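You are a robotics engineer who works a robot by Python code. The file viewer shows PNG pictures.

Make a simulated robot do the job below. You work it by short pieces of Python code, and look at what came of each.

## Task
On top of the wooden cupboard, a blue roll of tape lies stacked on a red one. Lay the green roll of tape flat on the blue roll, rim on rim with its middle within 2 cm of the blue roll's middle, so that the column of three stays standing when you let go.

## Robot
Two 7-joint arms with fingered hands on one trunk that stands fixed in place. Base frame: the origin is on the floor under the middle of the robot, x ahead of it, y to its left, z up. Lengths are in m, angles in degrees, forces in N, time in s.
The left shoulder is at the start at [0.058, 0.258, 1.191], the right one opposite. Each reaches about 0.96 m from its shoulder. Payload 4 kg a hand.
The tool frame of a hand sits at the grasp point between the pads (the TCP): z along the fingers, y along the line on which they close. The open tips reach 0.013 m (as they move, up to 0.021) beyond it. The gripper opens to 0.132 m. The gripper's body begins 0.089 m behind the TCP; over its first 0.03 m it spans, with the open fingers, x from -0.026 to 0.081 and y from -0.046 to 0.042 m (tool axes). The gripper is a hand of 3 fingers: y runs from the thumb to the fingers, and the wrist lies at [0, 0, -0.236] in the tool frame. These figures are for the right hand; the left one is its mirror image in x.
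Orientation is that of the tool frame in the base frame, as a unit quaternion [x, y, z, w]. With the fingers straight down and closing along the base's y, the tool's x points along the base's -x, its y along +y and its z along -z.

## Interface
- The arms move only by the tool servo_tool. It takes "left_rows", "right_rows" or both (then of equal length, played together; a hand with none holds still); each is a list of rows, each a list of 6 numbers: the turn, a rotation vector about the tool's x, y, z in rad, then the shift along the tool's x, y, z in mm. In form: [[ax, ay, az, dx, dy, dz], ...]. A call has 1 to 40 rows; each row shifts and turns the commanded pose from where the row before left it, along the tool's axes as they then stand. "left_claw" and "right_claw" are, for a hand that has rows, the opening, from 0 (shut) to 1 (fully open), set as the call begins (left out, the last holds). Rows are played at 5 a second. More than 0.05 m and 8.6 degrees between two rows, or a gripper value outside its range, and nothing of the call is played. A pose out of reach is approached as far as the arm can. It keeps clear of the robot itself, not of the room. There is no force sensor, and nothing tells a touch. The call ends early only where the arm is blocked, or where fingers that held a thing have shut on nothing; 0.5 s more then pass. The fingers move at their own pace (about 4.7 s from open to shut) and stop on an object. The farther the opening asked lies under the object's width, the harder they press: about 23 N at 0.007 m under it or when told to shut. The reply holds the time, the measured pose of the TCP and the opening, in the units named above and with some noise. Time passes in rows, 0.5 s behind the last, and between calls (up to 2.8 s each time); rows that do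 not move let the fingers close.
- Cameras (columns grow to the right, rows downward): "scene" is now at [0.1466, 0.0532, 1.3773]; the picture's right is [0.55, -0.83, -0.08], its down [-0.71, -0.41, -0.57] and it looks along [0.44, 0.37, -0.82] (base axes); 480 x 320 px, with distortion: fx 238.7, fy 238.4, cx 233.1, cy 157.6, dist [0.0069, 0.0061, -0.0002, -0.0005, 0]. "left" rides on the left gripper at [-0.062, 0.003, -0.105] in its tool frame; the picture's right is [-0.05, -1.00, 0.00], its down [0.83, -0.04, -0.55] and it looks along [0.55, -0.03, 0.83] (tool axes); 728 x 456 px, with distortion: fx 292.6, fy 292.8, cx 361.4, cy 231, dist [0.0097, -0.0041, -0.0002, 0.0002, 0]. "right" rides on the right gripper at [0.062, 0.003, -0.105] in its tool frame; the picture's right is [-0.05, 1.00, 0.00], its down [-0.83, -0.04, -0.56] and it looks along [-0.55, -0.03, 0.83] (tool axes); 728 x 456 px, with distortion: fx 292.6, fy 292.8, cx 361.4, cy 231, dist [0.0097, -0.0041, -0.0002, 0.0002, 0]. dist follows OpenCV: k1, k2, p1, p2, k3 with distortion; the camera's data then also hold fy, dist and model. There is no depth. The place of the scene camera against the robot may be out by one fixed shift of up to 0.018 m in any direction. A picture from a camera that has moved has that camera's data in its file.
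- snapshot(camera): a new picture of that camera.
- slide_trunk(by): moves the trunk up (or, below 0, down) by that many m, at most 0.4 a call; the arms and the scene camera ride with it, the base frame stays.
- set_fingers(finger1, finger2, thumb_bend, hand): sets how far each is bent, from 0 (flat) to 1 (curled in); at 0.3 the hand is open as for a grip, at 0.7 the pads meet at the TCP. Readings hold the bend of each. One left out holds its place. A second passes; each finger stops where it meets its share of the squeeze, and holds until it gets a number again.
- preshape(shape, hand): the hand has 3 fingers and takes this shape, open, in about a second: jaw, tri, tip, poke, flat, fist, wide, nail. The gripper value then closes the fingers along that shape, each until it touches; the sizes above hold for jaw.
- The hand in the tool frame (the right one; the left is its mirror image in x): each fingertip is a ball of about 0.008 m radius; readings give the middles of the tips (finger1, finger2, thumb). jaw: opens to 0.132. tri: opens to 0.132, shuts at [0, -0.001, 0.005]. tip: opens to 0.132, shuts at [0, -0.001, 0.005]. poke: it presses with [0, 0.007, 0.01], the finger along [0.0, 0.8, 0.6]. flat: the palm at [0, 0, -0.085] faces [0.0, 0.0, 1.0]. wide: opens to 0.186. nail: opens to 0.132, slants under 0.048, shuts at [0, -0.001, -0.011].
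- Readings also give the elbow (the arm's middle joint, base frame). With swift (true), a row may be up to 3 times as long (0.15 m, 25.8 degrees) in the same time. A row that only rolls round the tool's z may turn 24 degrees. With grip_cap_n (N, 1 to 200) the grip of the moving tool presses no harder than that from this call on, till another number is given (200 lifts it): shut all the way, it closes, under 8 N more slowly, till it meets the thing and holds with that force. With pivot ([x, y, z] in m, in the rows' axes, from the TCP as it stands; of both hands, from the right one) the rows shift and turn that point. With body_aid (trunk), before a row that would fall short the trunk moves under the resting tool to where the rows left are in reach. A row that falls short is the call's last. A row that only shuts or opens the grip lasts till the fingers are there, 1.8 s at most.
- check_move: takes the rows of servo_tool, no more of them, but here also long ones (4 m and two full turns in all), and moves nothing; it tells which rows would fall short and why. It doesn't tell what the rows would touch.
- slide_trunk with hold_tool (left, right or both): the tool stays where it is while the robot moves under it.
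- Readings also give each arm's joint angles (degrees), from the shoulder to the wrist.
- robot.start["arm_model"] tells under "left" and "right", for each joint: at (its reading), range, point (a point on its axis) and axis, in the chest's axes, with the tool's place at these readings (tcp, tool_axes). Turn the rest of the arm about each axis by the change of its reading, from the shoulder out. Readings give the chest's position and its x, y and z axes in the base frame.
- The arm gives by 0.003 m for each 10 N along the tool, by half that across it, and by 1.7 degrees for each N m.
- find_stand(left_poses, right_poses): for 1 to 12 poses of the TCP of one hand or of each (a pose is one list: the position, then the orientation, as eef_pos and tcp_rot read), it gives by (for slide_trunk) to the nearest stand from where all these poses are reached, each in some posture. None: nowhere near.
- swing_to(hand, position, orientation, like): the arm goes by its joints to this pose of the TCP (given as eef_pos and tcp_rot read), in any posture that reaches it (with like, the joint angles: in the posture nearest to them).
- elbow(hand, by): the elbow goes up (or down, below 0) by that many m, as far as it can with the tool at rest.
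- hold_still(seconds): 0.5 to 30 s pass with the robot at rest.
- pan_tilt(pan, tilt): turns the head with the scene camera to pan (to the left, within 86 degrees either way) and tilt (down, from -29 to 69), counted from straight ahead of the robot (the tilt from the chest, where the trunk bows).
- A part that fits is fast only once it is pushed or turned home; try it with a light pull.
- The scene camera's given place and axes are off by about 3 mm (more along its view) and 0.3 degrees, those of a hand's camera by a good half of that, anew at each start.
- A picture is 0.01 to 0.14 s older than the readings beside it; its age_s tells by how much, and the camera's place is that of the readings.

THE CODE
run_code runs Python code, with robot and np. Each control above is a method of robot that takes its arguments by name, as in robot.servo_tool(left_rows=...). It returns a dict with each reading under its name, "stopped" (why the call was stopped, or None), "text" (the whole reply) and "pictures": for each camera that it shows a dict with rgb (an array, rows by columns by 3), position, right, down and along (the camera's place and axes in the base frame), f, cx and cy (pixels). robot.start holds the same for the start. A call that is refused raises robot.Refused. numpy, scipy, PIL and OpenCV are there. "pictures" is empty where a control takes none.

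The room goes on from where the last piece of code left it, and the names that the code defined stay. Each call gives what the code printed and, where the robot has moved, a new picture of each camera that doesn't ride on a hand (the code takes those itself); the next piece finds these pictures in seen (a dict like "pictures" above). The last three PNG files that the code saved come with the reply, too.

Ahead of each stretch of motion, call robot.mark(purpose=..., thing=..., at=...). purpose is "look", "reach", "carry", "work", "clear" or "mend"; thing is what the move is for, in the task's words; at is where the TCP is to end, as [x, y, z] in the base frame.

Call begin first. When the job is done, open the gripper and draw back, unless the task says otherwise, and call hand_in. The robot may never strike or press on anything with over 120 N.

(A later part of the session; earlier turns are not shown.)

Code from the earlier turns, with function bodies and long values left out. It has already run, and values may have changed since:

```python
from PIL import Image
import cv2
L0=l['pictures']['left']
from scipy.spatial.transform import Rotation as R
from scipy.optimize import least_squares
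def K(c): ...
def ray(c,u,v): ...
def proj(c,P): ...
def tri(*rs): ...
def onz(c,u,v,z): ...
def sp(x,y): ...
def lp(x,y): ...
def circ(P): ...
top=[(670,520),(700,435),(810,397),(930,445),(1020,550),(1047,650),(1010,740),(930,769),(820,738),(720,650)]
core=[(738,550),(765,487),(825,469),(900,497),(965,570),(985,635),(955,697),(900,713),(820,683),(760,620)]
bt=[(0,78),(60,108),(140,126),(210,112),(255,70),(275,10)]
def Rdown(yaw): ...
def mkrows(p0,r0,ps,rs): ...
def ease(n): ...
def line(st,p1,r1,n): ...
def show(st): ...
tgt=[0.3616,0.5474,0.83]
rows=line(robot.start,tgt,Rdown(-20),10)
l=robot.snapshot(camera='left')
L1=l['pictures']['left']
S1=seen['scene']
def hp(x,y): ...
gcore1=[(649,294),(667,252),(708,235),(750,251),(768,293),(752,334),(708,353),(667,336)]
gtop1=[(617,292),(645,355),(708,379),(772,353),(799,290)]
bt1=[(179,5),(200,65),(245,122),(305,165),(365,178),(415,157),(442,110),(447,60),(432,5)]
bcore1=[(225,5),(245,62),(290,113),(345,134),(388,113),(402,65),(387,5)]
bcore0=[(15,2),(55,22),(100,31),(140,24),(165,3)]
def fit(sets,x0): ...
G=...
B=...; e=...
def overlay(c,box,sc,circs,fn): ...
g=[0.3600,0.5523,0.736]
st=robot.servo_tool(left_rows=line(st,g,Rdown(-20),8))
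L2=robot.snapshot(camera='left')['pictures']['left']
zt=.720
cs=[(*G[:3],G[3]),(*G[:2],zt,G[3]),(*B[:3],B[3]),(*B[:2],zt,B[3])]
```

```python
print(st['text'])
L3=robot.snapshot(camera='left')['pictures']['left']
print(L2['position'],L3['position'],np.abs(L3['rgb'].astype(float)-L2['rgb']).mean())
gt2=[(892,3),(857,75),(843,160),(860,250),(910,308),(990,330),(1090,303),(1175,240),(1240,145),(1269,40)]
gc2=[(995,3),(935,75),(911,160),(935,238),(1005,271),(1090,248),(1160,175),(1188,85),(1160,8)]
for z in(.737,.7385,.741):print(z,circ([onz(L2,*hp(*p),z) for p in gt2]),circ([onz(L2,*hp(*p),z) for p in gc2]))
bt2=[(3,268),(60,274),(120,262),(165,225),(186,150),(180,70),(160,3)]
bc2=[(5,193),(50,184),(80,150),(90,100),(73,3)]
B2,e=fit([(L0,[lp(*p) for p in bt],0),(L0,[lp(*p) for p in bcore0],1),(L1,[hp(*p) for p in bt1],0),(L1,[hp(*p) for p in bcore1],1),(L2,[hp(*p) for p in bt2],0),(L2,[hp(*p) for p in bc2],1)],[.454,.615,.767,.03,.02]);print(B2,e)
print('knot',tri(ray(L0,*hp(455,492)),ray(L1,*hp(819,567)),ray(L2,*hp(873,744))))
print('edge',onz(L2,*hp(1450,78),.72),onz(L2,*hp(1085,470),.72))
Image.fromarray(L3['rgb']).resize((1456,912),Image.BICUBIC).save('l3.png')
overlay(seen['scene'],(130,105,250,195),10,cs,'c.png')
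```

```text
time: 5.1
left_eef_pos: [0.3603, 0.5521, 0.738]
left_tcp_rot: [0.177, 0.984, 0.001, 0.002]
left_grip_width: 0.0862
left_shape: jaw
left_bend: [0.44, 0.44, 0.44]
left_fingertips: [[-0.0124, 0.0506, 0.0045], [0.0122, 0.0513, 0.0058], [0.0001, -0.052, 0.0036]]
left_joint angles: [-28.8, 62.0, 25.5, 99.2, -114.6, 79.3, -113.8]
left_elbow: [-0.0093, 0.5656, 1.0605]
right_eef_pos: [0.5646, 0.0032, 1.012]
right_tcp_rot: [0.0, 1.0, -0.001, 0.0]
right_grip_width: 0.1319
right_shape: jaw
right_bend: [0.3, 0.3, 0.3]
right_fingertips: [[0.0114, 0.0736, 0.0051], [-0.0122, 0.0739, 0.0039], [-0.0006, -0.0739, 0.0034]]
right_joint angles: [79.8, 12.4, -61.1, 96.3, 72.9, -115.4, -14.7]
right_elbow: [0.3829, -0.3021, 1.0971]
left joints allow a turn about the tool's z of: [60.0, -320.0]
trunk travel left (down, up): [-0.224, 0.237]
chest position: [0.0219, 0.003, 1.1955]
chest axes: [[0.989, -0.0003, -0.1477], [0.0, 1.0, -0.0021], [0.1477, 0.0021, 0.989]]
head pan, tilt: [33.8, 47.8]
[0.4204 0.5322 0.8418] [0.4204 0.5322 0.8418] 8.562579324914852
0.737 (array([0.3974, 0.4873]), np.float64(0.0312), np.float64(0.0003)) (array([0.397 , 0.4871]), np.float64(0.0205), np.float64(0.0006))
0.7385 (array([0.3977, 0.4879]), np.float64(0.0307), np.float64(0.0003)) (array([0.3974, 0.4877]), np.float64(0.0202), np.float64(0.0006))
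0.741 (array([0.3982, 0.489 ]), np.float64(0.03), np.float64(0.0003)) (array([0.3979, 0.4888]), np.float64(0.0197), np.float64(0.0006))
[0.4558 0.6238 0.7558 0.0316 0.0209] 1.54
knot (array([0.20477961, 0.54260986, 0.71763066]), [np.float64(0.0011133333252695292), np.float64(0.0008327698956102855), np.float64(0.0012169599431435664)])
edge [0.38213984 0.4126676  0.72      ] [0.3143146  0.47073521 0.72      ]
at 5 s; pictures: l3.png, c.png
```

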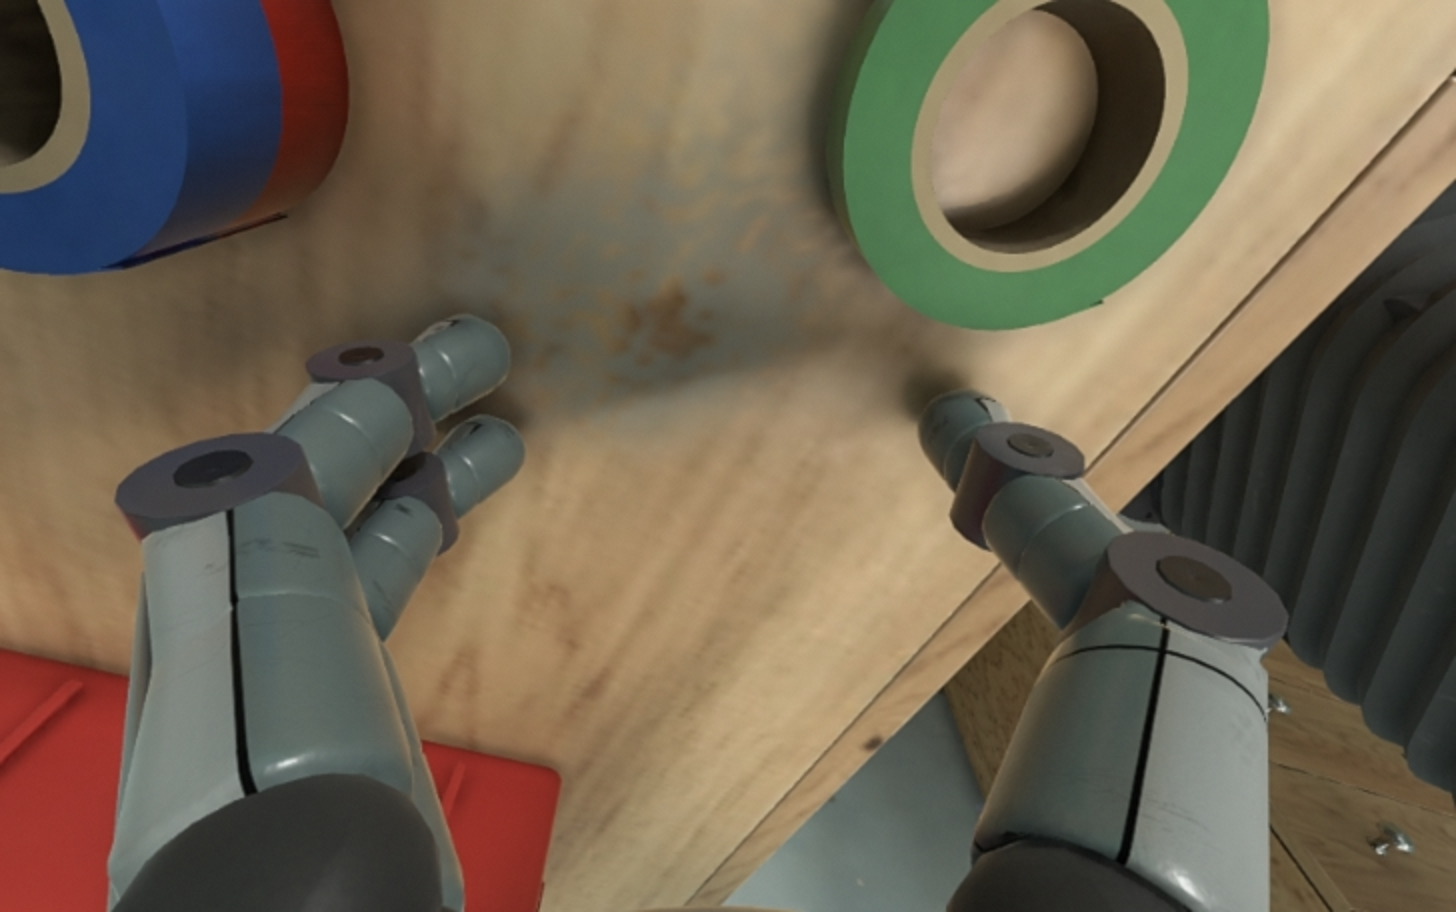

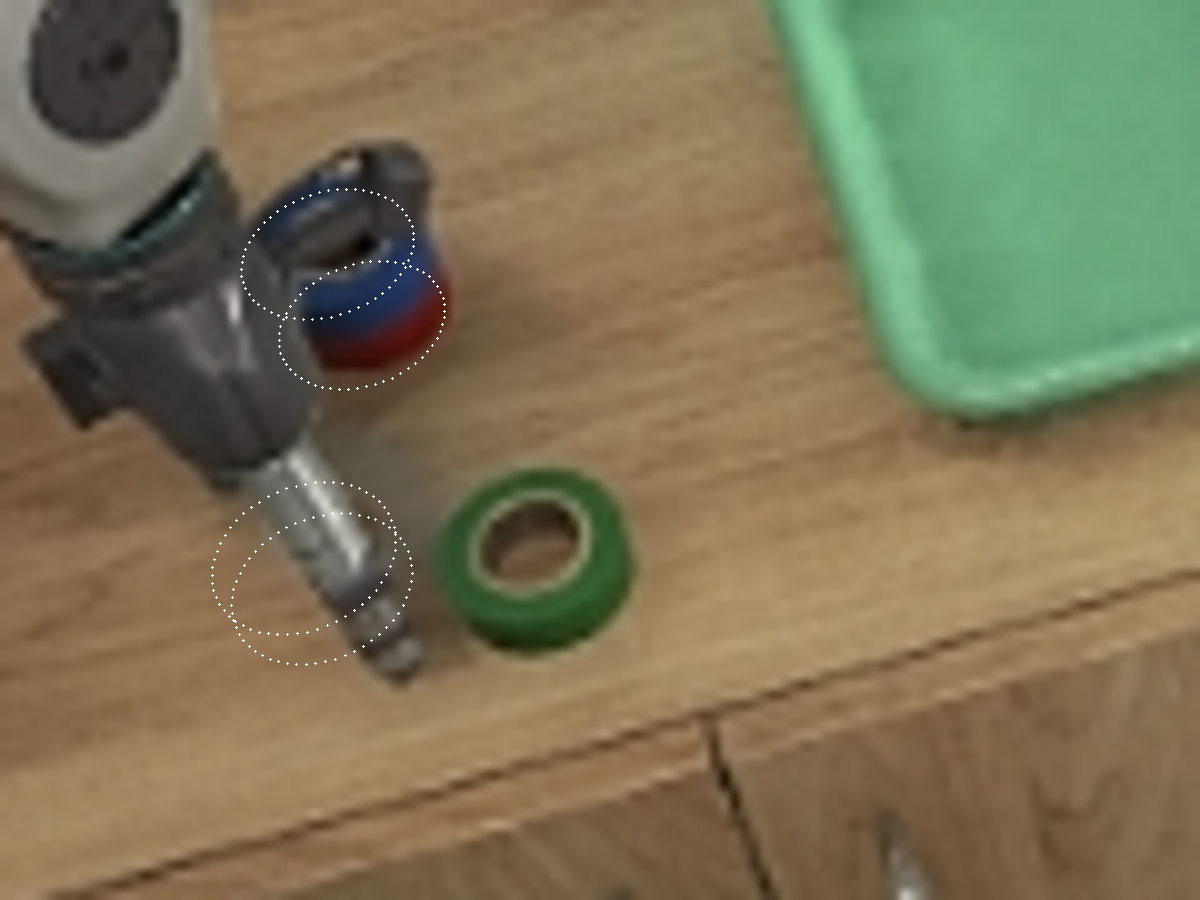

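```python
def ortho(c,z,x0,x1,y0,y1,res=.0005):
    xs=np.arange(x0,x1,res);ys=np.arange(y0,y1,res);X,Y=np.meshgrid(xs,ys)
    uv=proj(c,np.c_[X.ravel(),Y.ravel(),np.full(X.size,z)]).reshape(*X.shape,2).astype(np.float32)
    return cv2.remap(c['rgb'],uv[...,0],uv[...,1],cv2.INTER_LINEAR)
def feat(im):
    a=np.log(im.astype(np.float32)+5);g=a[...,0]-a[...,2]
    return cv2.GaussianBlur(g,(0,0),2)-cv2.GaussianBlur(g,(0,0),14)
for z in(.712,.716,.72,.724,.728):
    box=(.395,.44,.52,.585)
    a=feat(ortho(L2,z,*box))[14:-24,14:-24]
    out=[]
    for c in(L0,L1):
        m=cv2.matchTemplate(feat(ortho(c,z,*box)),a,cv2.TM_CCOEFF_NORMED);_,mx,_,loc=cv2.minMaxLoc(m);out.append((round(mx,2),(np.array(loc)-14)*.5))
    print(z,out)
p=np.array(st['left_eef_pos']);r=R.from_quat(st['left_tcp_rot'])
im=np.array(Image.fromarray(L2['rgb']).crop((180,130,540,290)).resize((1440,640),Image.BICUBIC))
for t in st['left_fingertips']:
    P=p+r.apply(t);u,v=proj(L2,P)[0];d=(P-L2['position'])@L2['along']
    cv2.circle(im,(int((u-180+.5)*4),int((v-130+.5)*4)),int(4*292.6*.008/d),(255,255,0),1)
    for z in(.72,.725):
        u,v=proj(L2,[P[0],P[1],z])[0];cv2.circle(im,(int((u-180+.5)*4),int((v-130+.5)*4)),2,(255,0,0),-1)
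    print(P)
Image.fromarray(im).save('a.png')
```

```text
0.712 [(0.84, array([-1.5,  5.5])), (0.83, array([0. , 1.5]))]
0.716 [(0.83, array([-1.5,  4. ])), (0.83, array([0., 2.]))]
0.72 [(0.82, array([-1.5,  2. ])), (0.82, array([0., 2.]))]
0.724 [(0.81, array([-1.5,  0.5])), (0.8, array([-0.5,  2. ]))]
0.728 [(0.79, array([-1.5, -1. ])), (0.79, array([-0.5,  2.5]))]
[0.38957476 0.59521259 0.73367994]
[0.36676649 0.60444303 0.73229367]
[0.34210103 0.50339904 0.73426047]
at 5 s; pictures: a.png
```

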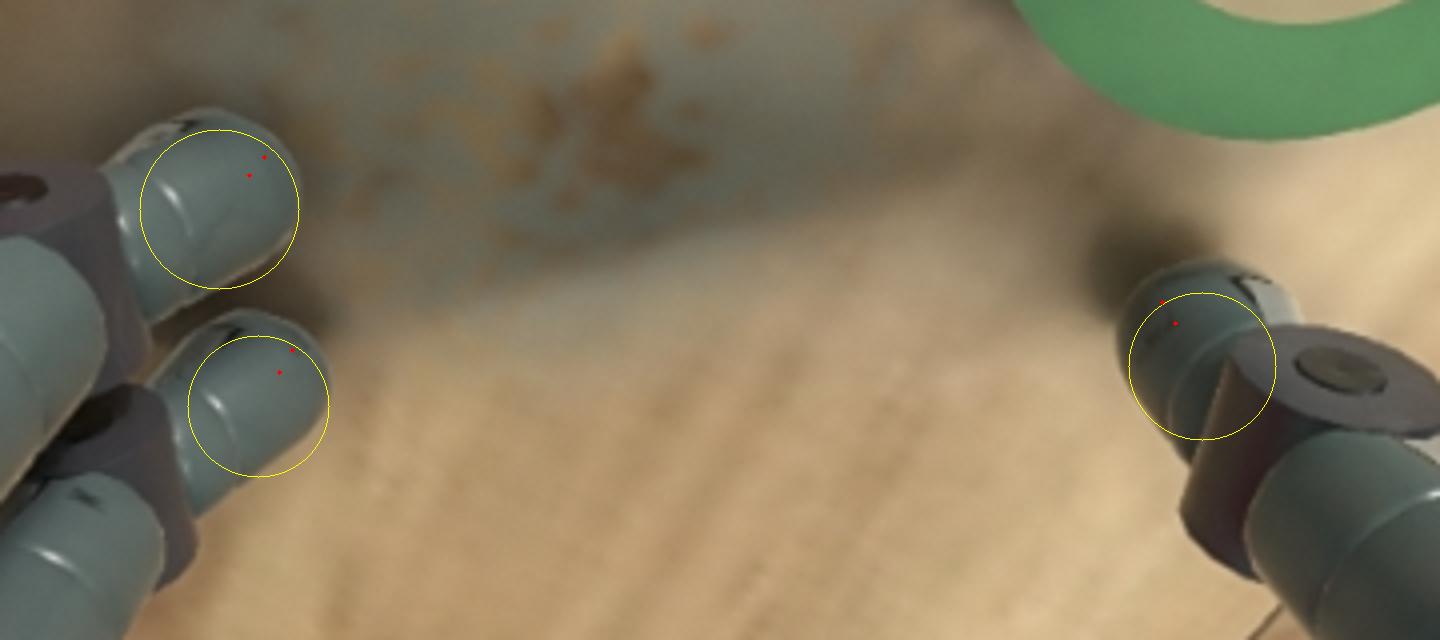

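```python
from math import comb
def bez(st,ctrl,r1,n):
    p0=np.array(st['left_eef_pos']);r0=R.from_quat(st['left_tcp_rot'])
    C=np.array([p0,*ctrl]);m=len(C)-1;dv=(r0.inv()*r1).as_rotvec()
    ps=[sum(comb(m,i)*s**i*(1-s)**(m-i)*C[i] for i in range(m+1)) for s in ease(n)]
    return mkrows(p0,r0,ps,[r0*R.from_rotvec(dv*s) for s in ease(n)])
a=[0.3962,0.4882,0.778]
robot.mark(purpose="mend",thing="green roll of tape",at=a)
st=robot.servo_tool(left_rows=bez(st,[[.3603,.5521,.785],a],Rdown(-20),8));show(st)
L4=robot.snapshot(camera='left')['pictures']['left']
cs=[(.3974,.4875,.738,.031),(.3974,.4875,.72,.031),(*B[:3],B[3]),(*B[:2],zt,B[3])]
overlay(L4,(0,0,728,456),2,cs,'l4.png')
```

```text
{'stopped': None, 'time': 7.2, 'left_eef_pos': [0.3964, 0.4874, 0.7774], 'left_tcp_rot': [0.173, 0.985, 0.004, -0.002], 'left_grip_width': 0.0862, 'left_shape': 'jaw', 'left_bend': [0.44, 0.44, 0.44], 'left_fingertips': [[-0.0124, 0.0506, 0.0045], [0.0122, 0.0513, 0.0058], [0.0001, -0.052, 0.0036]], 'left_joint angles': [-16.9, 68.1, 14.1, 105.1, -113.0, 83.5, -100.9], 'left_elbow': [0.0363, 0.576, 1.067], "left joints allow a turn about the tool's z of": [70.0, -300.0], 'chest position': [0.022, 0.0029, 1.1956]}
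at 7 s; pictures: scene, l4.png
```

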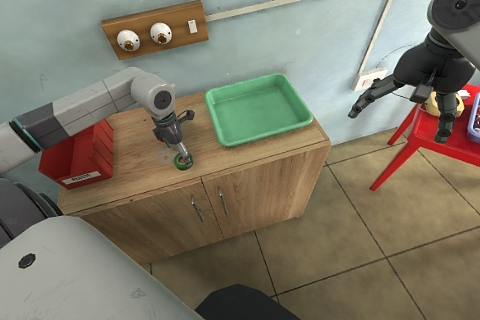

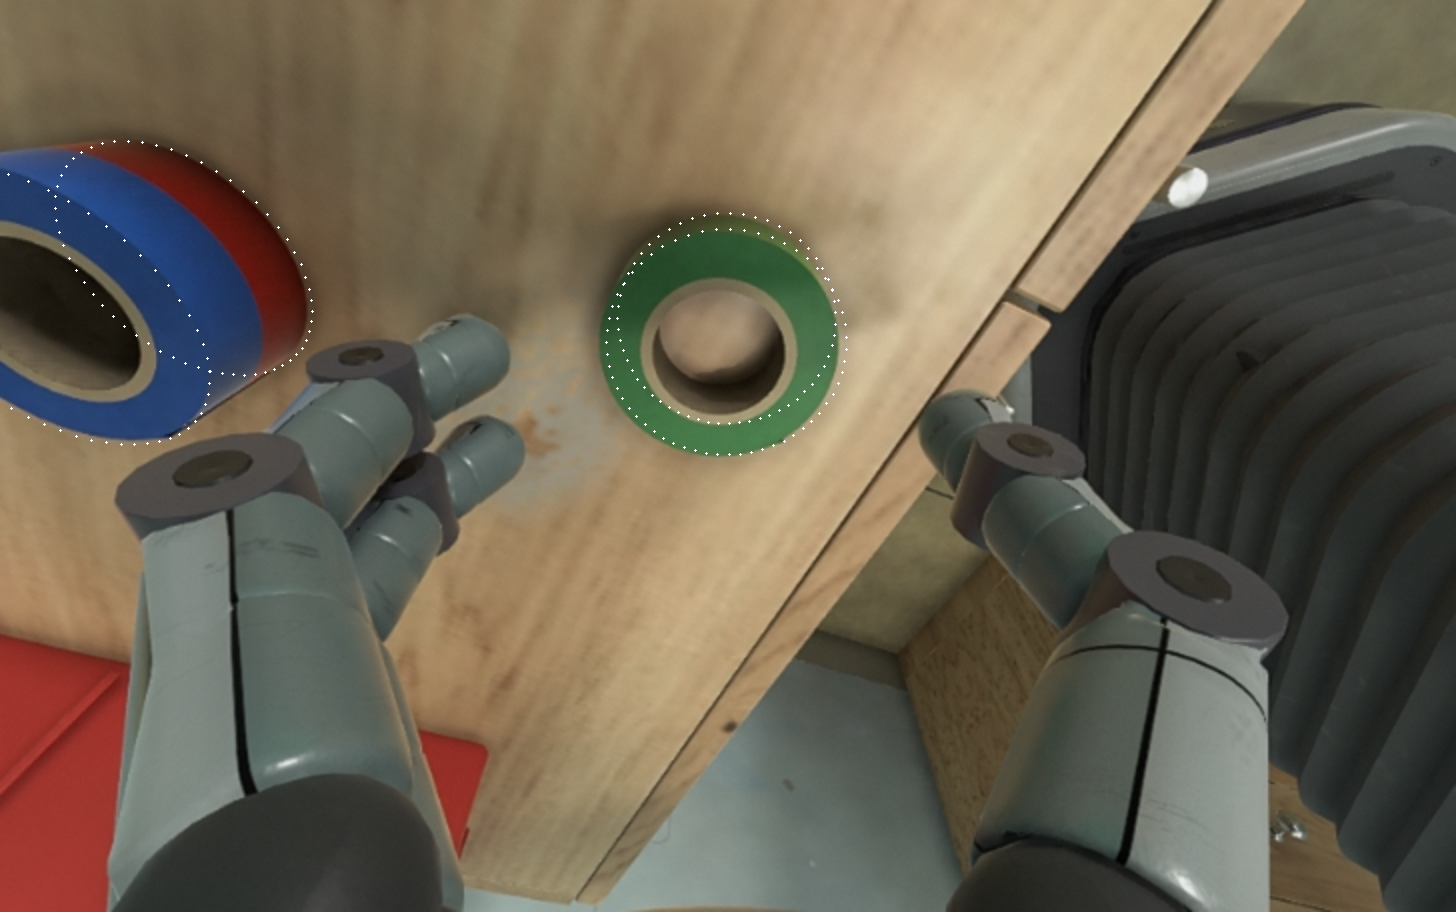

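```python
g=[0.3962,0.4888,0.7355]
robot.mark(purpose="reach",thing="green roll of tape",at=g)
st=robot.servo_tool(left_rows=line(st,g,Rdown(-20),5));show(st)
L5=robot.snapshot(camera='left')['pictures']['left']
overlay(L5,(0,0,728,456),2,cs,'l5.png')
```

```text
{'stopped': None, 'time': 8.4, 'left_eef_pos': [0.3962, 0.4894, 0.735], 'left_tcp_rot': [0.172, 0.985, -0.001, 0.0], 'left_grip_width': 0.0862, 'left_shape': 'jaw', 'left_bend': [0.44, 0.44, 0.44], 'left_fingertips': [[-0.0124, 0.0506, 0.0045], [0.0122, 0.0513, 0.0058], [0.0001, -0.052, 0.0036]], 'left_joint angles': [-13.8, 65.5, 8.1, 101.3, -115.6, 79.8, -102.8], 'left_elbow': [0.0335, 0.5688, 1.0531], "left joints allow a turn about the tool's z of": [70.0, -310.0], 'chest position': [0.0223, 0.0029, 1.1951]}
at 8 s; pictures: scene, l5.png
```

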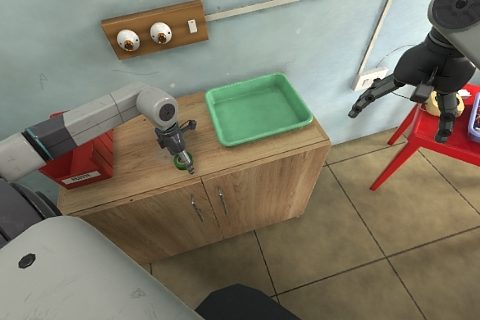

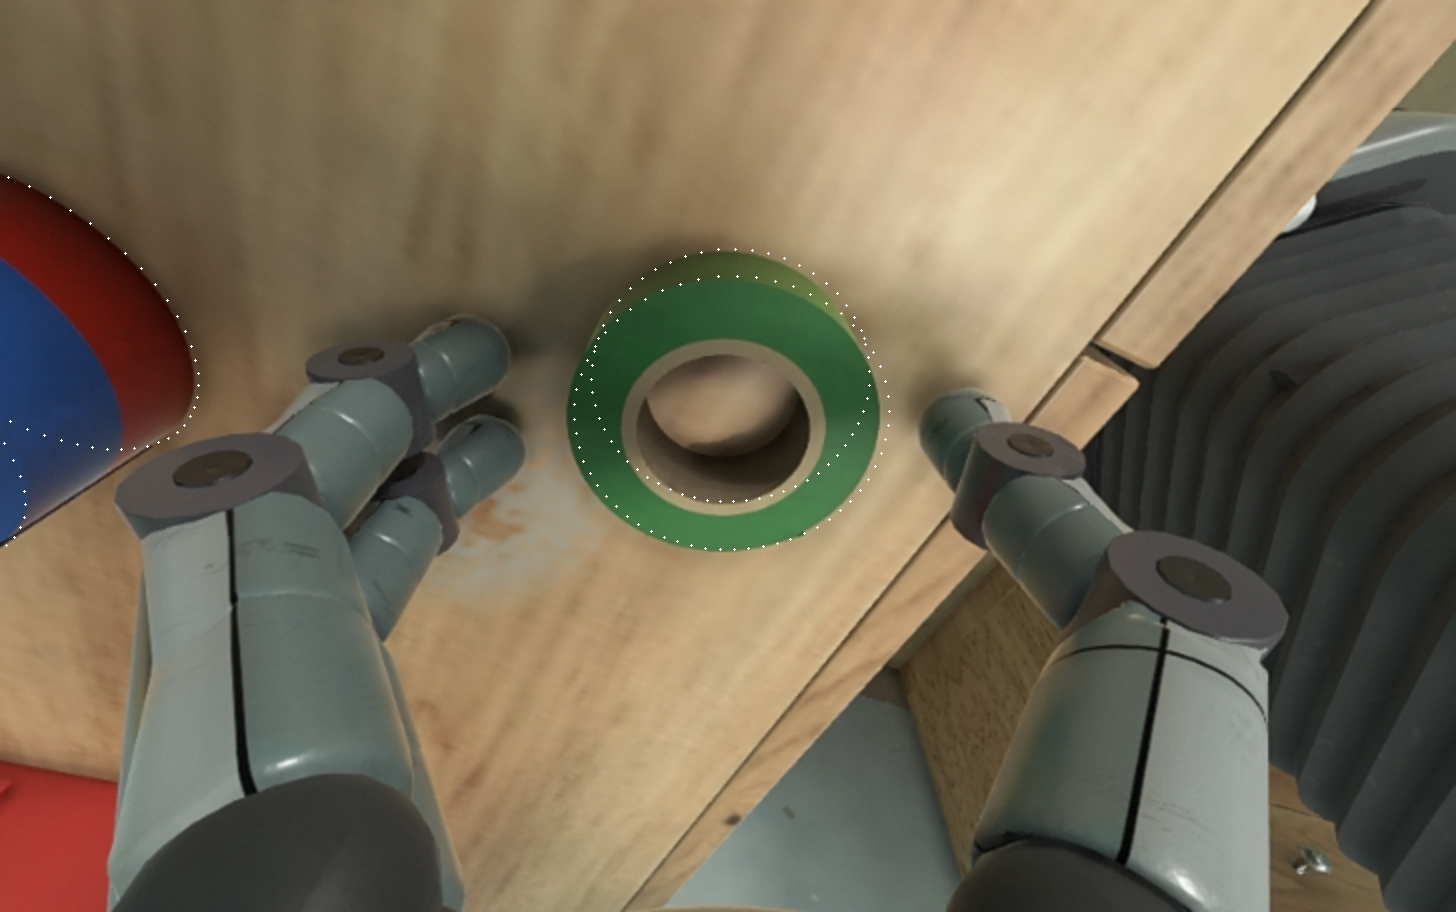

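```python
st=robot.servo_tool(left_rows=[[0]*6],left_claw=0,grip_cap_n=10);show(st)
L6=robot.snapshot(camera='left')['pictures']['left'];stg=st
overlay(L6,(0,0,728,456),2,cs,'l6.png')
```

```text
{'stopped': None, 'time': 10.6, 'left_eef_pos': [0.3962, 0.4894, 0.7352], 'left_tcp_rot': [0.172, 0.985, -0.001, 0.0], 'left_grip_width': 0.0533, 'left_shape': 'jaw', 'left_bend': [0.54, 0.55, 0.53], 'left_fingertips': [[-0.0118, 0.0337, 0.0054], [0.012, 0.0328, 0.005], [-0.0001, -0.0371, 0.0039]], 'left_joint angles': [-13.9, 65.5, 8.2, 101.4, -115.6, 79.8, -102.8], 'left_elbow': [0.035, 0.5662, 1.0526], "left joints allow a turn about the tool's z of": [70.0, -310.0], 'chest position': [0.0222, 0.0028, 1.1951]}
at 11 s; pictures: scene, l6.png
```

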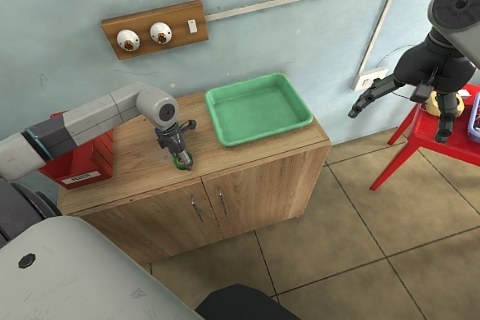

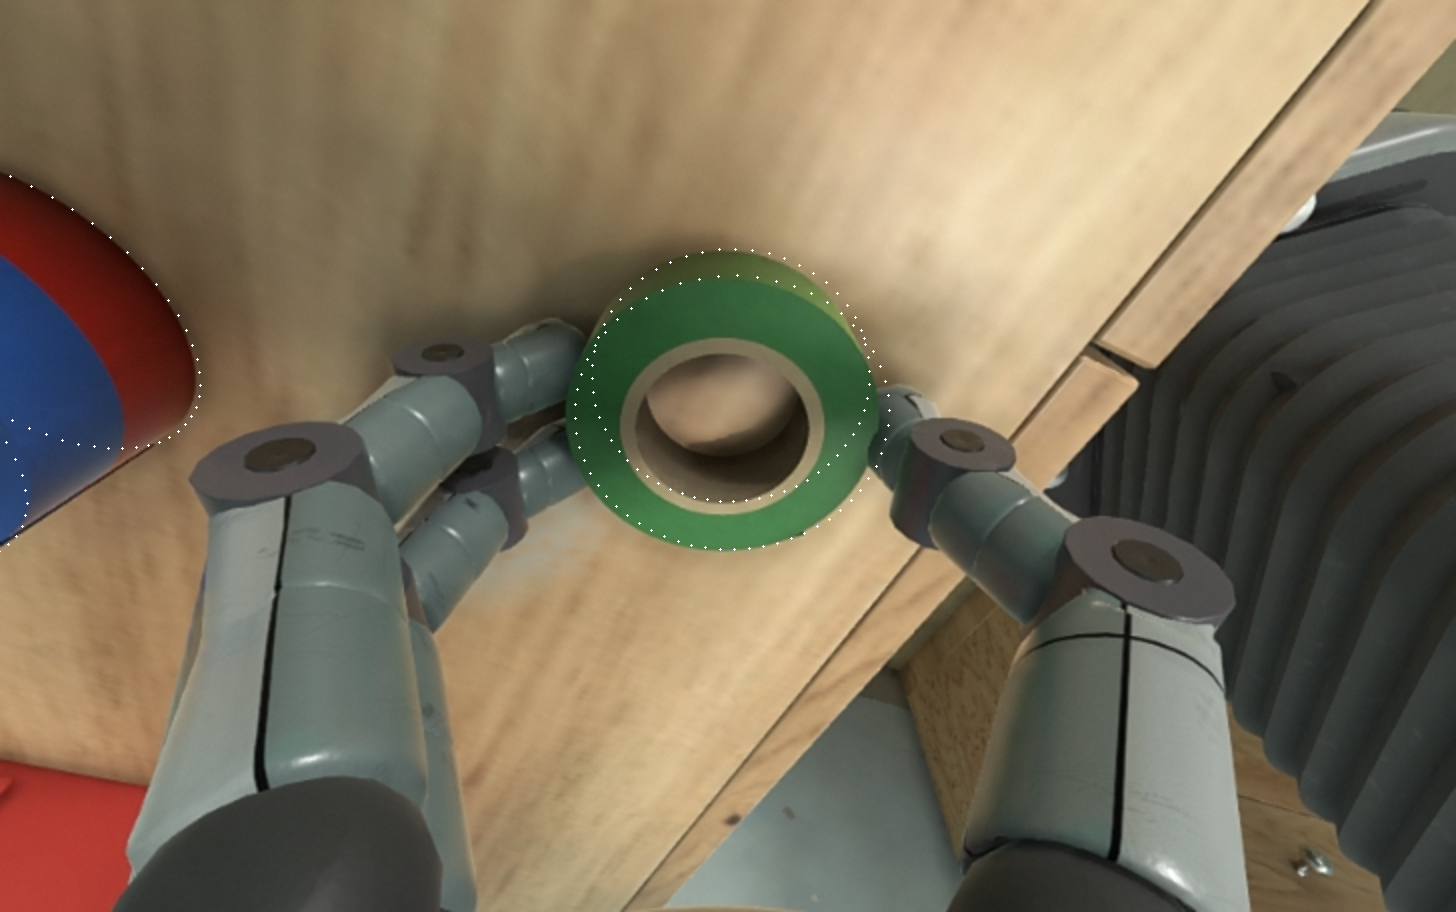

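```python
h=[0.454,0.6234,0.803]
robot.mark(purpose="carry",thing="green roll of tape",at=[h[0],h[1],0.7735])
st=robot.servo_tool(left_rows=bez(st,[[.3962,.4894,.79],[.3962,.4894,.835],[h[0],h[1],.825],h],Rdown(-20),14));show(st)
L7=robot.snapshot(camera='left')['pictures']['left']
def held(st):
    loc=R.from_quat(stg['left_tcp_rot']).inv().apply(np.array([.3976,.489,.7385])-stg['left_eef_pos'])
    return np.array(st['left_eef_pos'])+R.from_quat(st['left_tcp_rot']).apply(loc)
P=held(st);print(P)
cs=[(*P,.0308),(P[0],P[1],P[2]-.019,.0308),(.4555,.6232,.758,.0308),(.4555,.6232,.72,.0308)]
overlay(L7,(0,0,728,456),2,cs,'l7.png')
```

```text
{'stopped': None, 'time': 13.7, 'left_eef_pos': [0.4548, 0.623, 0.8021], 'left_tcp_rot': [0.173, 0.985, -0.001, 0.0], 'left_grip_width': 0.0538, 'left_shape': 'jaw', 'left_bend': [0.54, 0.55, 0.53], 'left_fingertips': [[-0.0118, 0.0337, 0.0054], [0.0116, 0.0318, 0.0056], [-0.0001, -0.0371, 0.0039]], 'left_joint angles': [4.1, 72.5, 1.7, 78.5, -106.6, 84.0, -121.4], 'left_elbow': [0.0828, 0.5815, 1.0885], "left joints allow a turn about the tool's z of": [50.0, -320.0], 'chest position': [0.0227, 0.0037, 1.197]}
[0.4561992  0.62259724 0.8054    ]
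at 14 s; pictures: scene, l7.png
```

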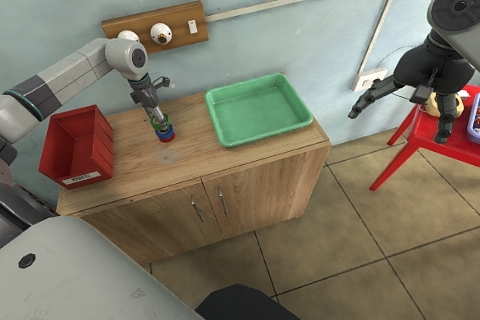

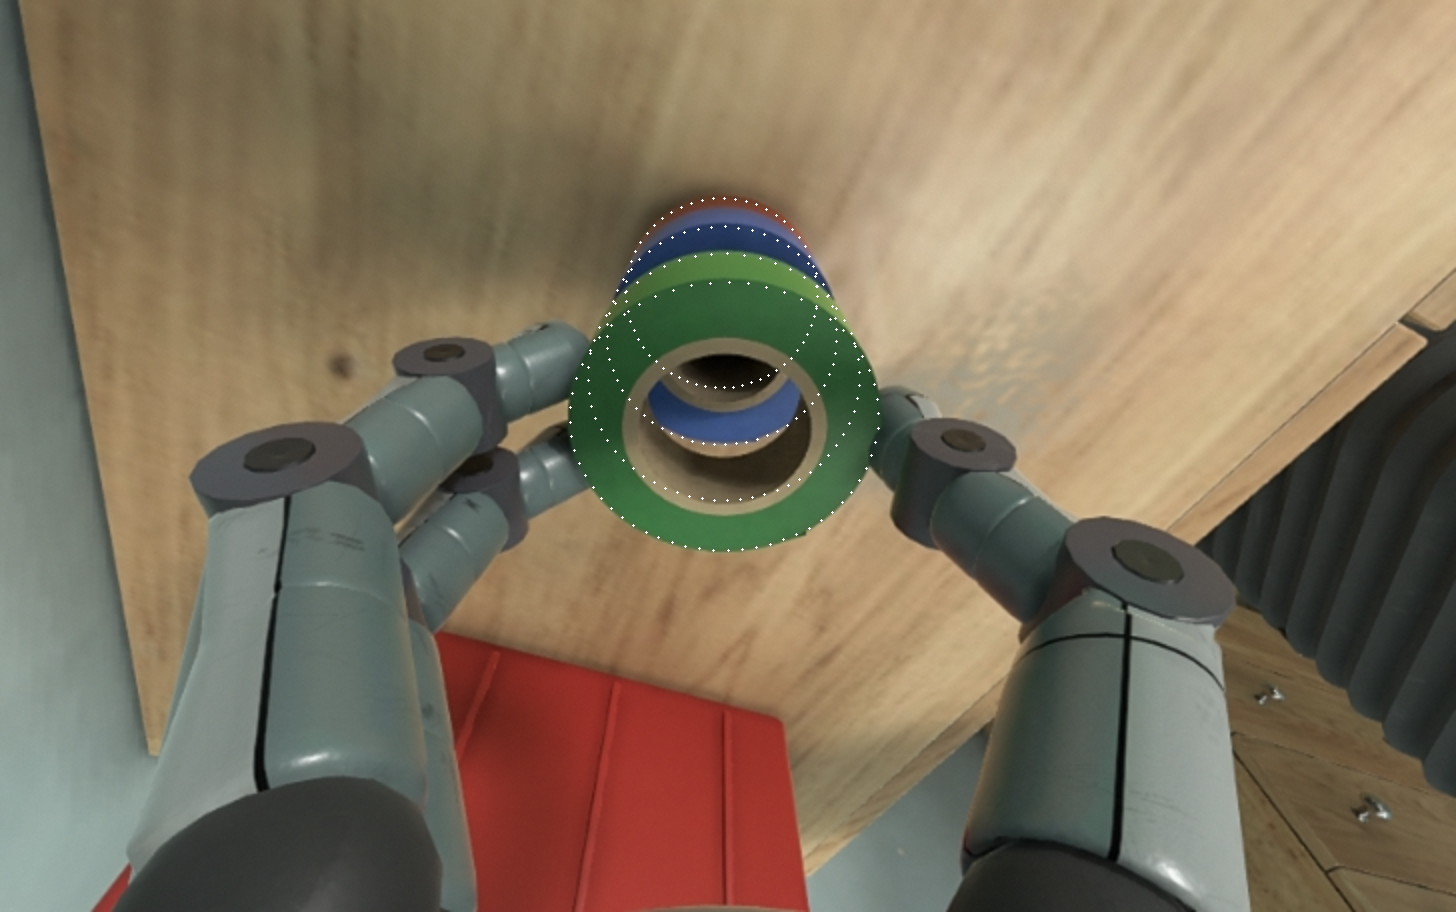

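```python
pl=[0.4547,0.6232,0.7725]
robot.mark(purpose="carry",thing="green roll of tape",at=pl)
st=robot.servo_tool(left_rows=line(st,pl,Rdown(-20),7));show(st)
L8=robot.snapshot(camera='left')['pictures']['left']
S8=robot.snapshot(camera='scene')['pictures']['scene']
P=held(st);print(P)
cs=[(*P,.0308),(.4555,.6232,.72,.0308)]
overlay(L8,(220,80,500,300),4,cs,'l8.png')
overlay(S8,(125,95,205,165),12,[],'s8.png')
```

```text
{'stopped': None, 'time': 15.3, 'left_eef_pos': [0.4552, 0.624, 0.772], 'left_tcp_rot': [0.173, 0.985, -0.002, 0.0], 'left_grip_width': 0.0538, 'left_shape': 'jaw', 'left_bend': [0.54, 0.55, 0.53], 'left_fingertips': [[-0.0118, 0.0337, 0.0054], [0.0116, 0.0318, 0.0056], [-0.0001, -0.0371, 0.0039]], 'left_joint angles': [5.5, 69.5, 0.1, 76.5, -109.3, 82.5, -122.6], 'left_elbow': [0.0799, 0.576, 1.0705], "left joints allow a turn about the tool's z of": [50.0, -320.0], 'chest position': [0.0232, 0.0025, 1.1969]}
[0.45660034 0.62360374 0.77530031]
at 15 s; pictures: scene, l8.png, s8.png
```

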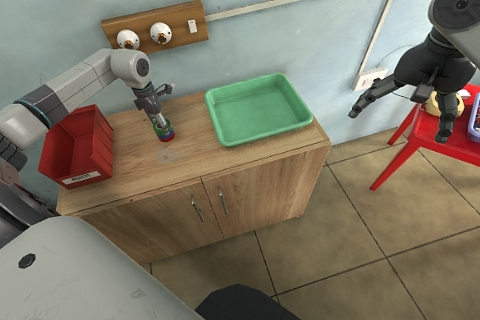

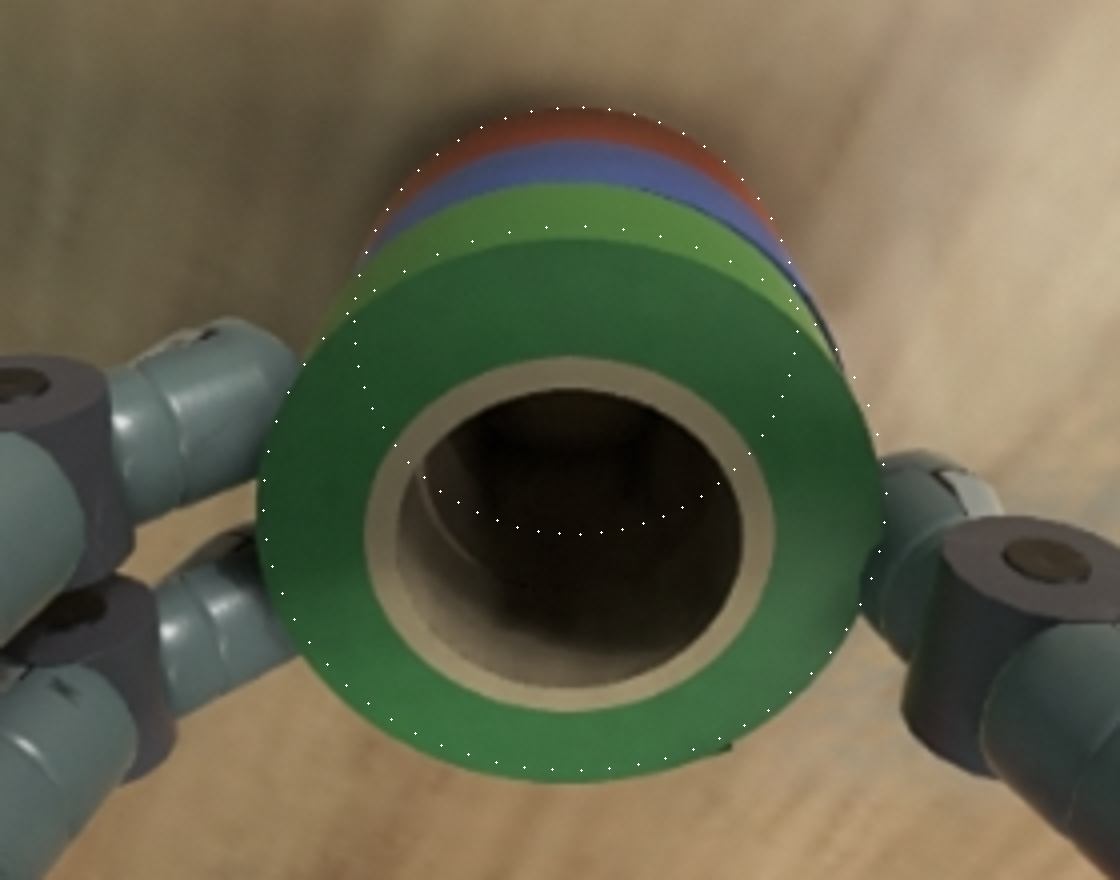

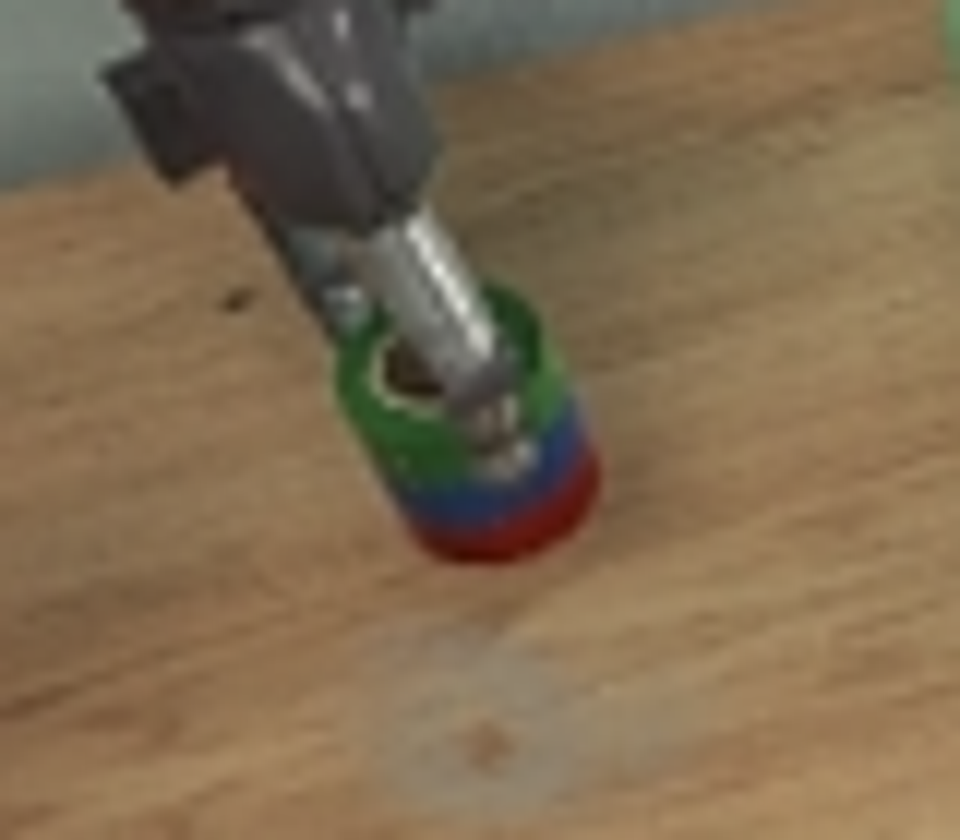

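```python
up=[0.44,0.60,0.91]
robot.mark(purpose="clear",thing="green roll of tape",at=up)
st=robot.servo_tool(left_rows=[[0]*6],left_claw=0.68);show(st)
L9=robot.snapshot(camera='left')['pictures']['left']
overlay(L9,(180,60,540,300),4,[],'l9.png')
if st['left_grip_width']>0.078:
    st=robot.servo_tool(left_rows=bez(st,[[.4552,.624,.86],up],Rdown(-20),9),left_claw=1.0);show(st)
    L10=robot.snapshot(camera='left')['pictures']['left']
    S10=robot.snapshot(camera='scene')['pictures']['scene']
    overlay(L10,(200,0,440,180),5,[(.4555,.6232,.7765,.0308),(.4555,.6232,.72,.0308)],'l10.png')
    overlay(S10,(115,75,215,165),10,[],'s10.png')
```

```text
{'stopped': None, 'time': 17.0, 'left_eef_pos': [0.455, 0.6239, 0.772], 'left_tcp_rot': [0.173, 0.985, -0.001, 0.0], 'left_grip_width': 0.0883, 'left_shape': 'jaw', 'left_bend': [0.43, 0.43, 0.43], 'left_fingertips': [[-0.0114, 0.0523, 0.0052], [0.012, 0.0522, 0.005], [-0.0003, -0.054, 0.0037]], 'left_joint angles': [5.5, 69.5, 0.1, 76.6, -109.3, 82.5, -122.6], 'left_elbow': [0.0863, 0.5785, 1.0717], "left joints allow a turn about the tool's z of": [50.0, -320.0], 'chest position': [0.023, 0.0025, 1.1969]}
{'stopped': None, 'time': 19.1, 'left_eef_pos': [0.4391, 0.5994, 0.9102], 'left_tcp_rot': [0.176, 0.984, -0.001, 0.001], 'left_grip_width': 0.132, 'left_shape': 'jaw', 'left_bend': [0.3, 0.3, 0.29], 'left_fingertips': [[-0.0122, 0.074, 0.0064], [0.0127, 0.0743, 0.0053], [0.0001, -0.0756, 0.0041]], 'left_joint angles': [-9.9, 75.6, 25.7, 89.8, -103.8, 96.4, -116.7], 'left_elbow': [0.0623, 0.5913, 1.1147], "left joints allow a turn about the tool's z of": [50.0, -290.0], 'chest position': [0.0227, 0.0024, 1.1974]}
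at 19 s; pictures: scene, l9.png, l10.png, s10.png
```

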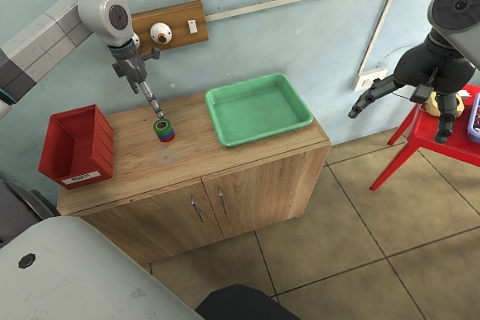

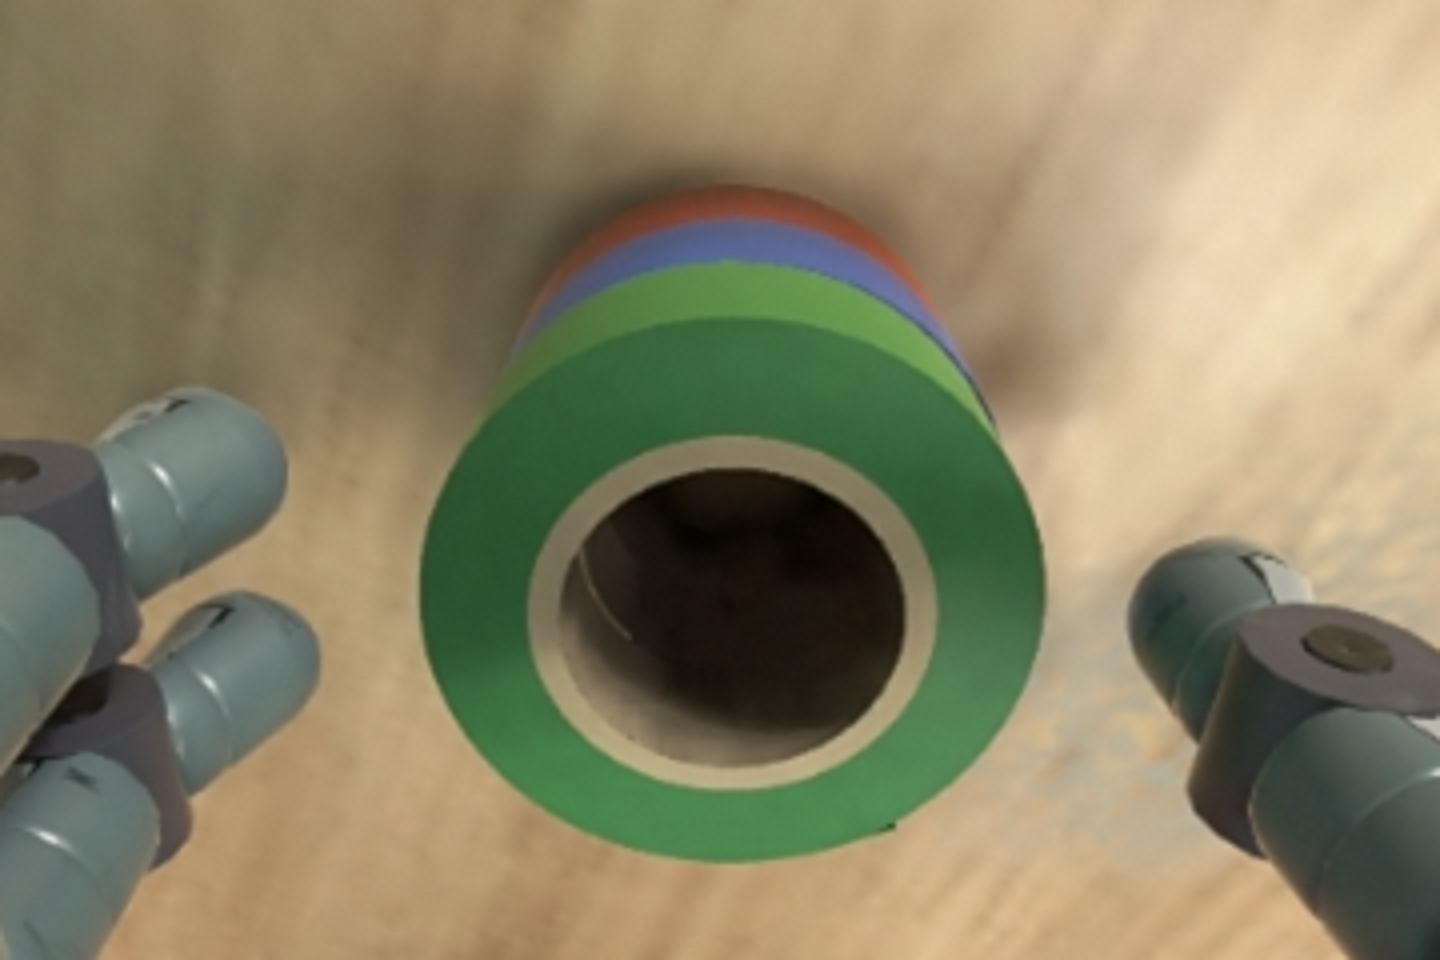

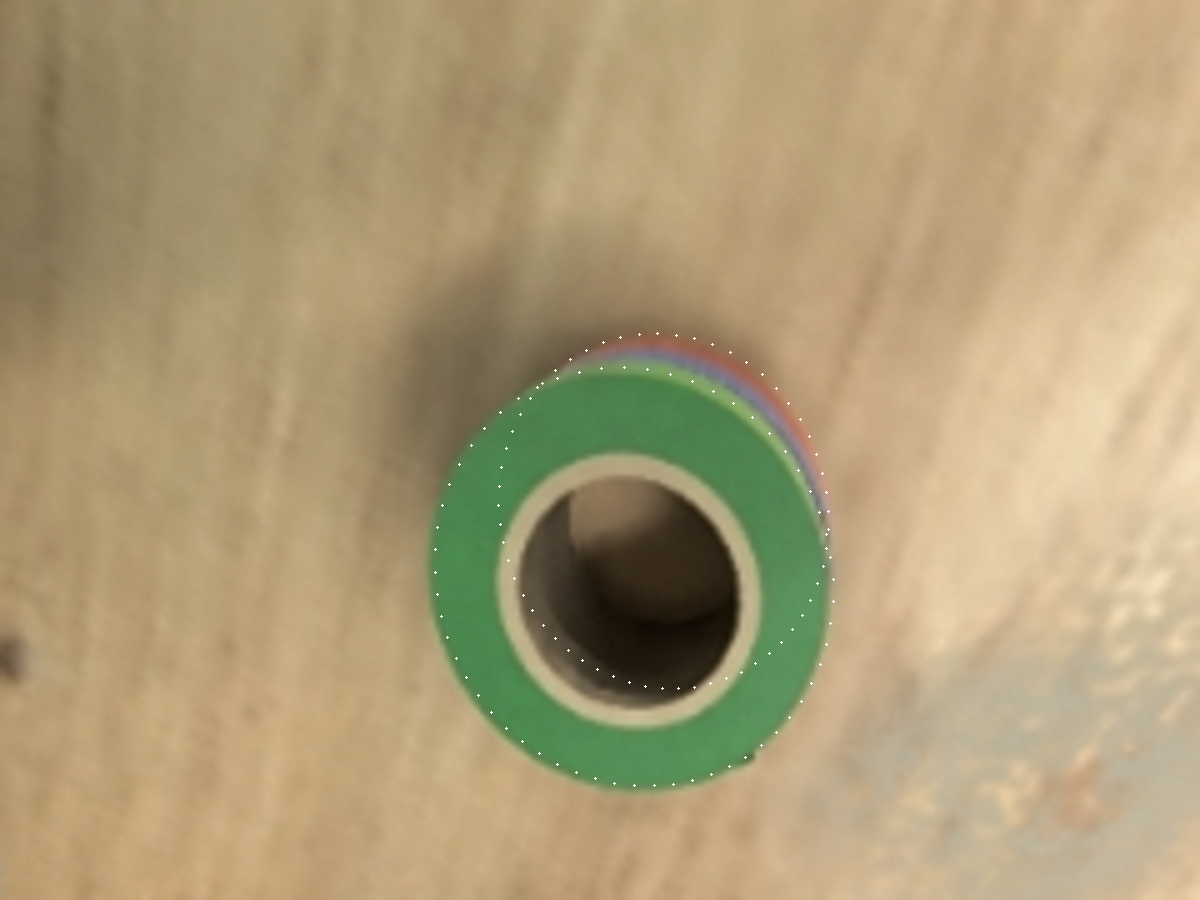

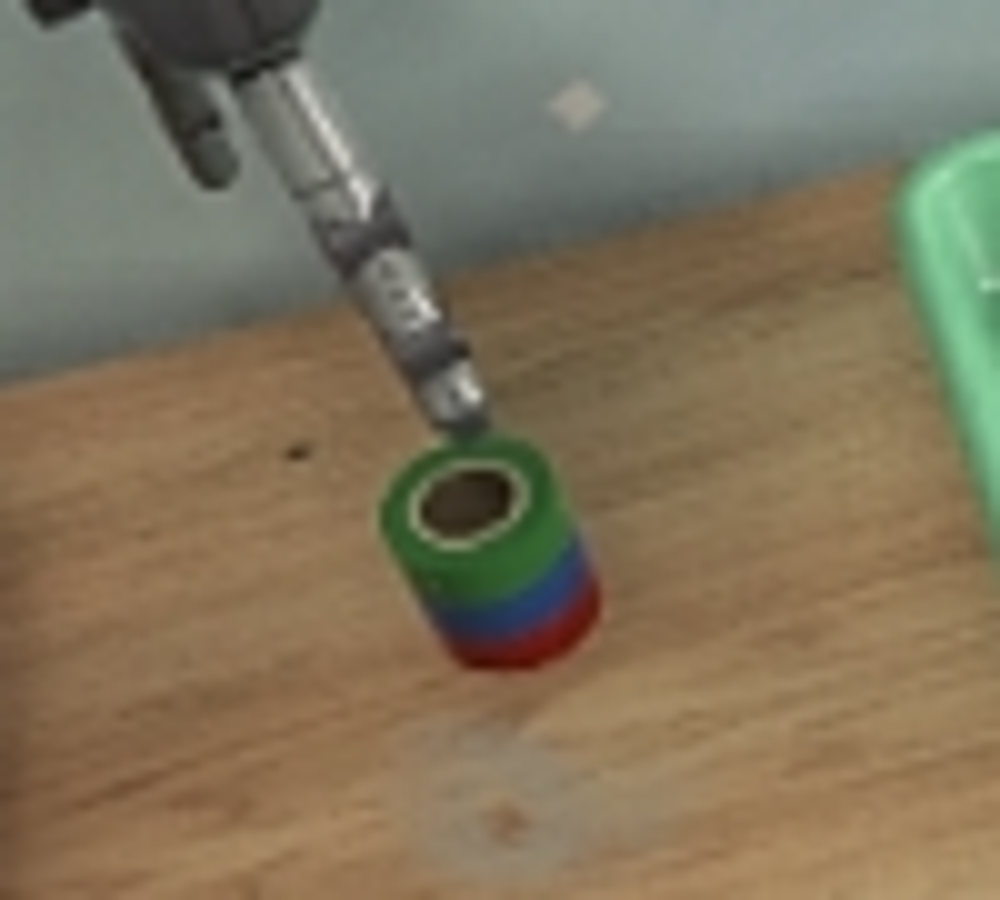

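Request:
hand_in()

```text
Handed in.
```

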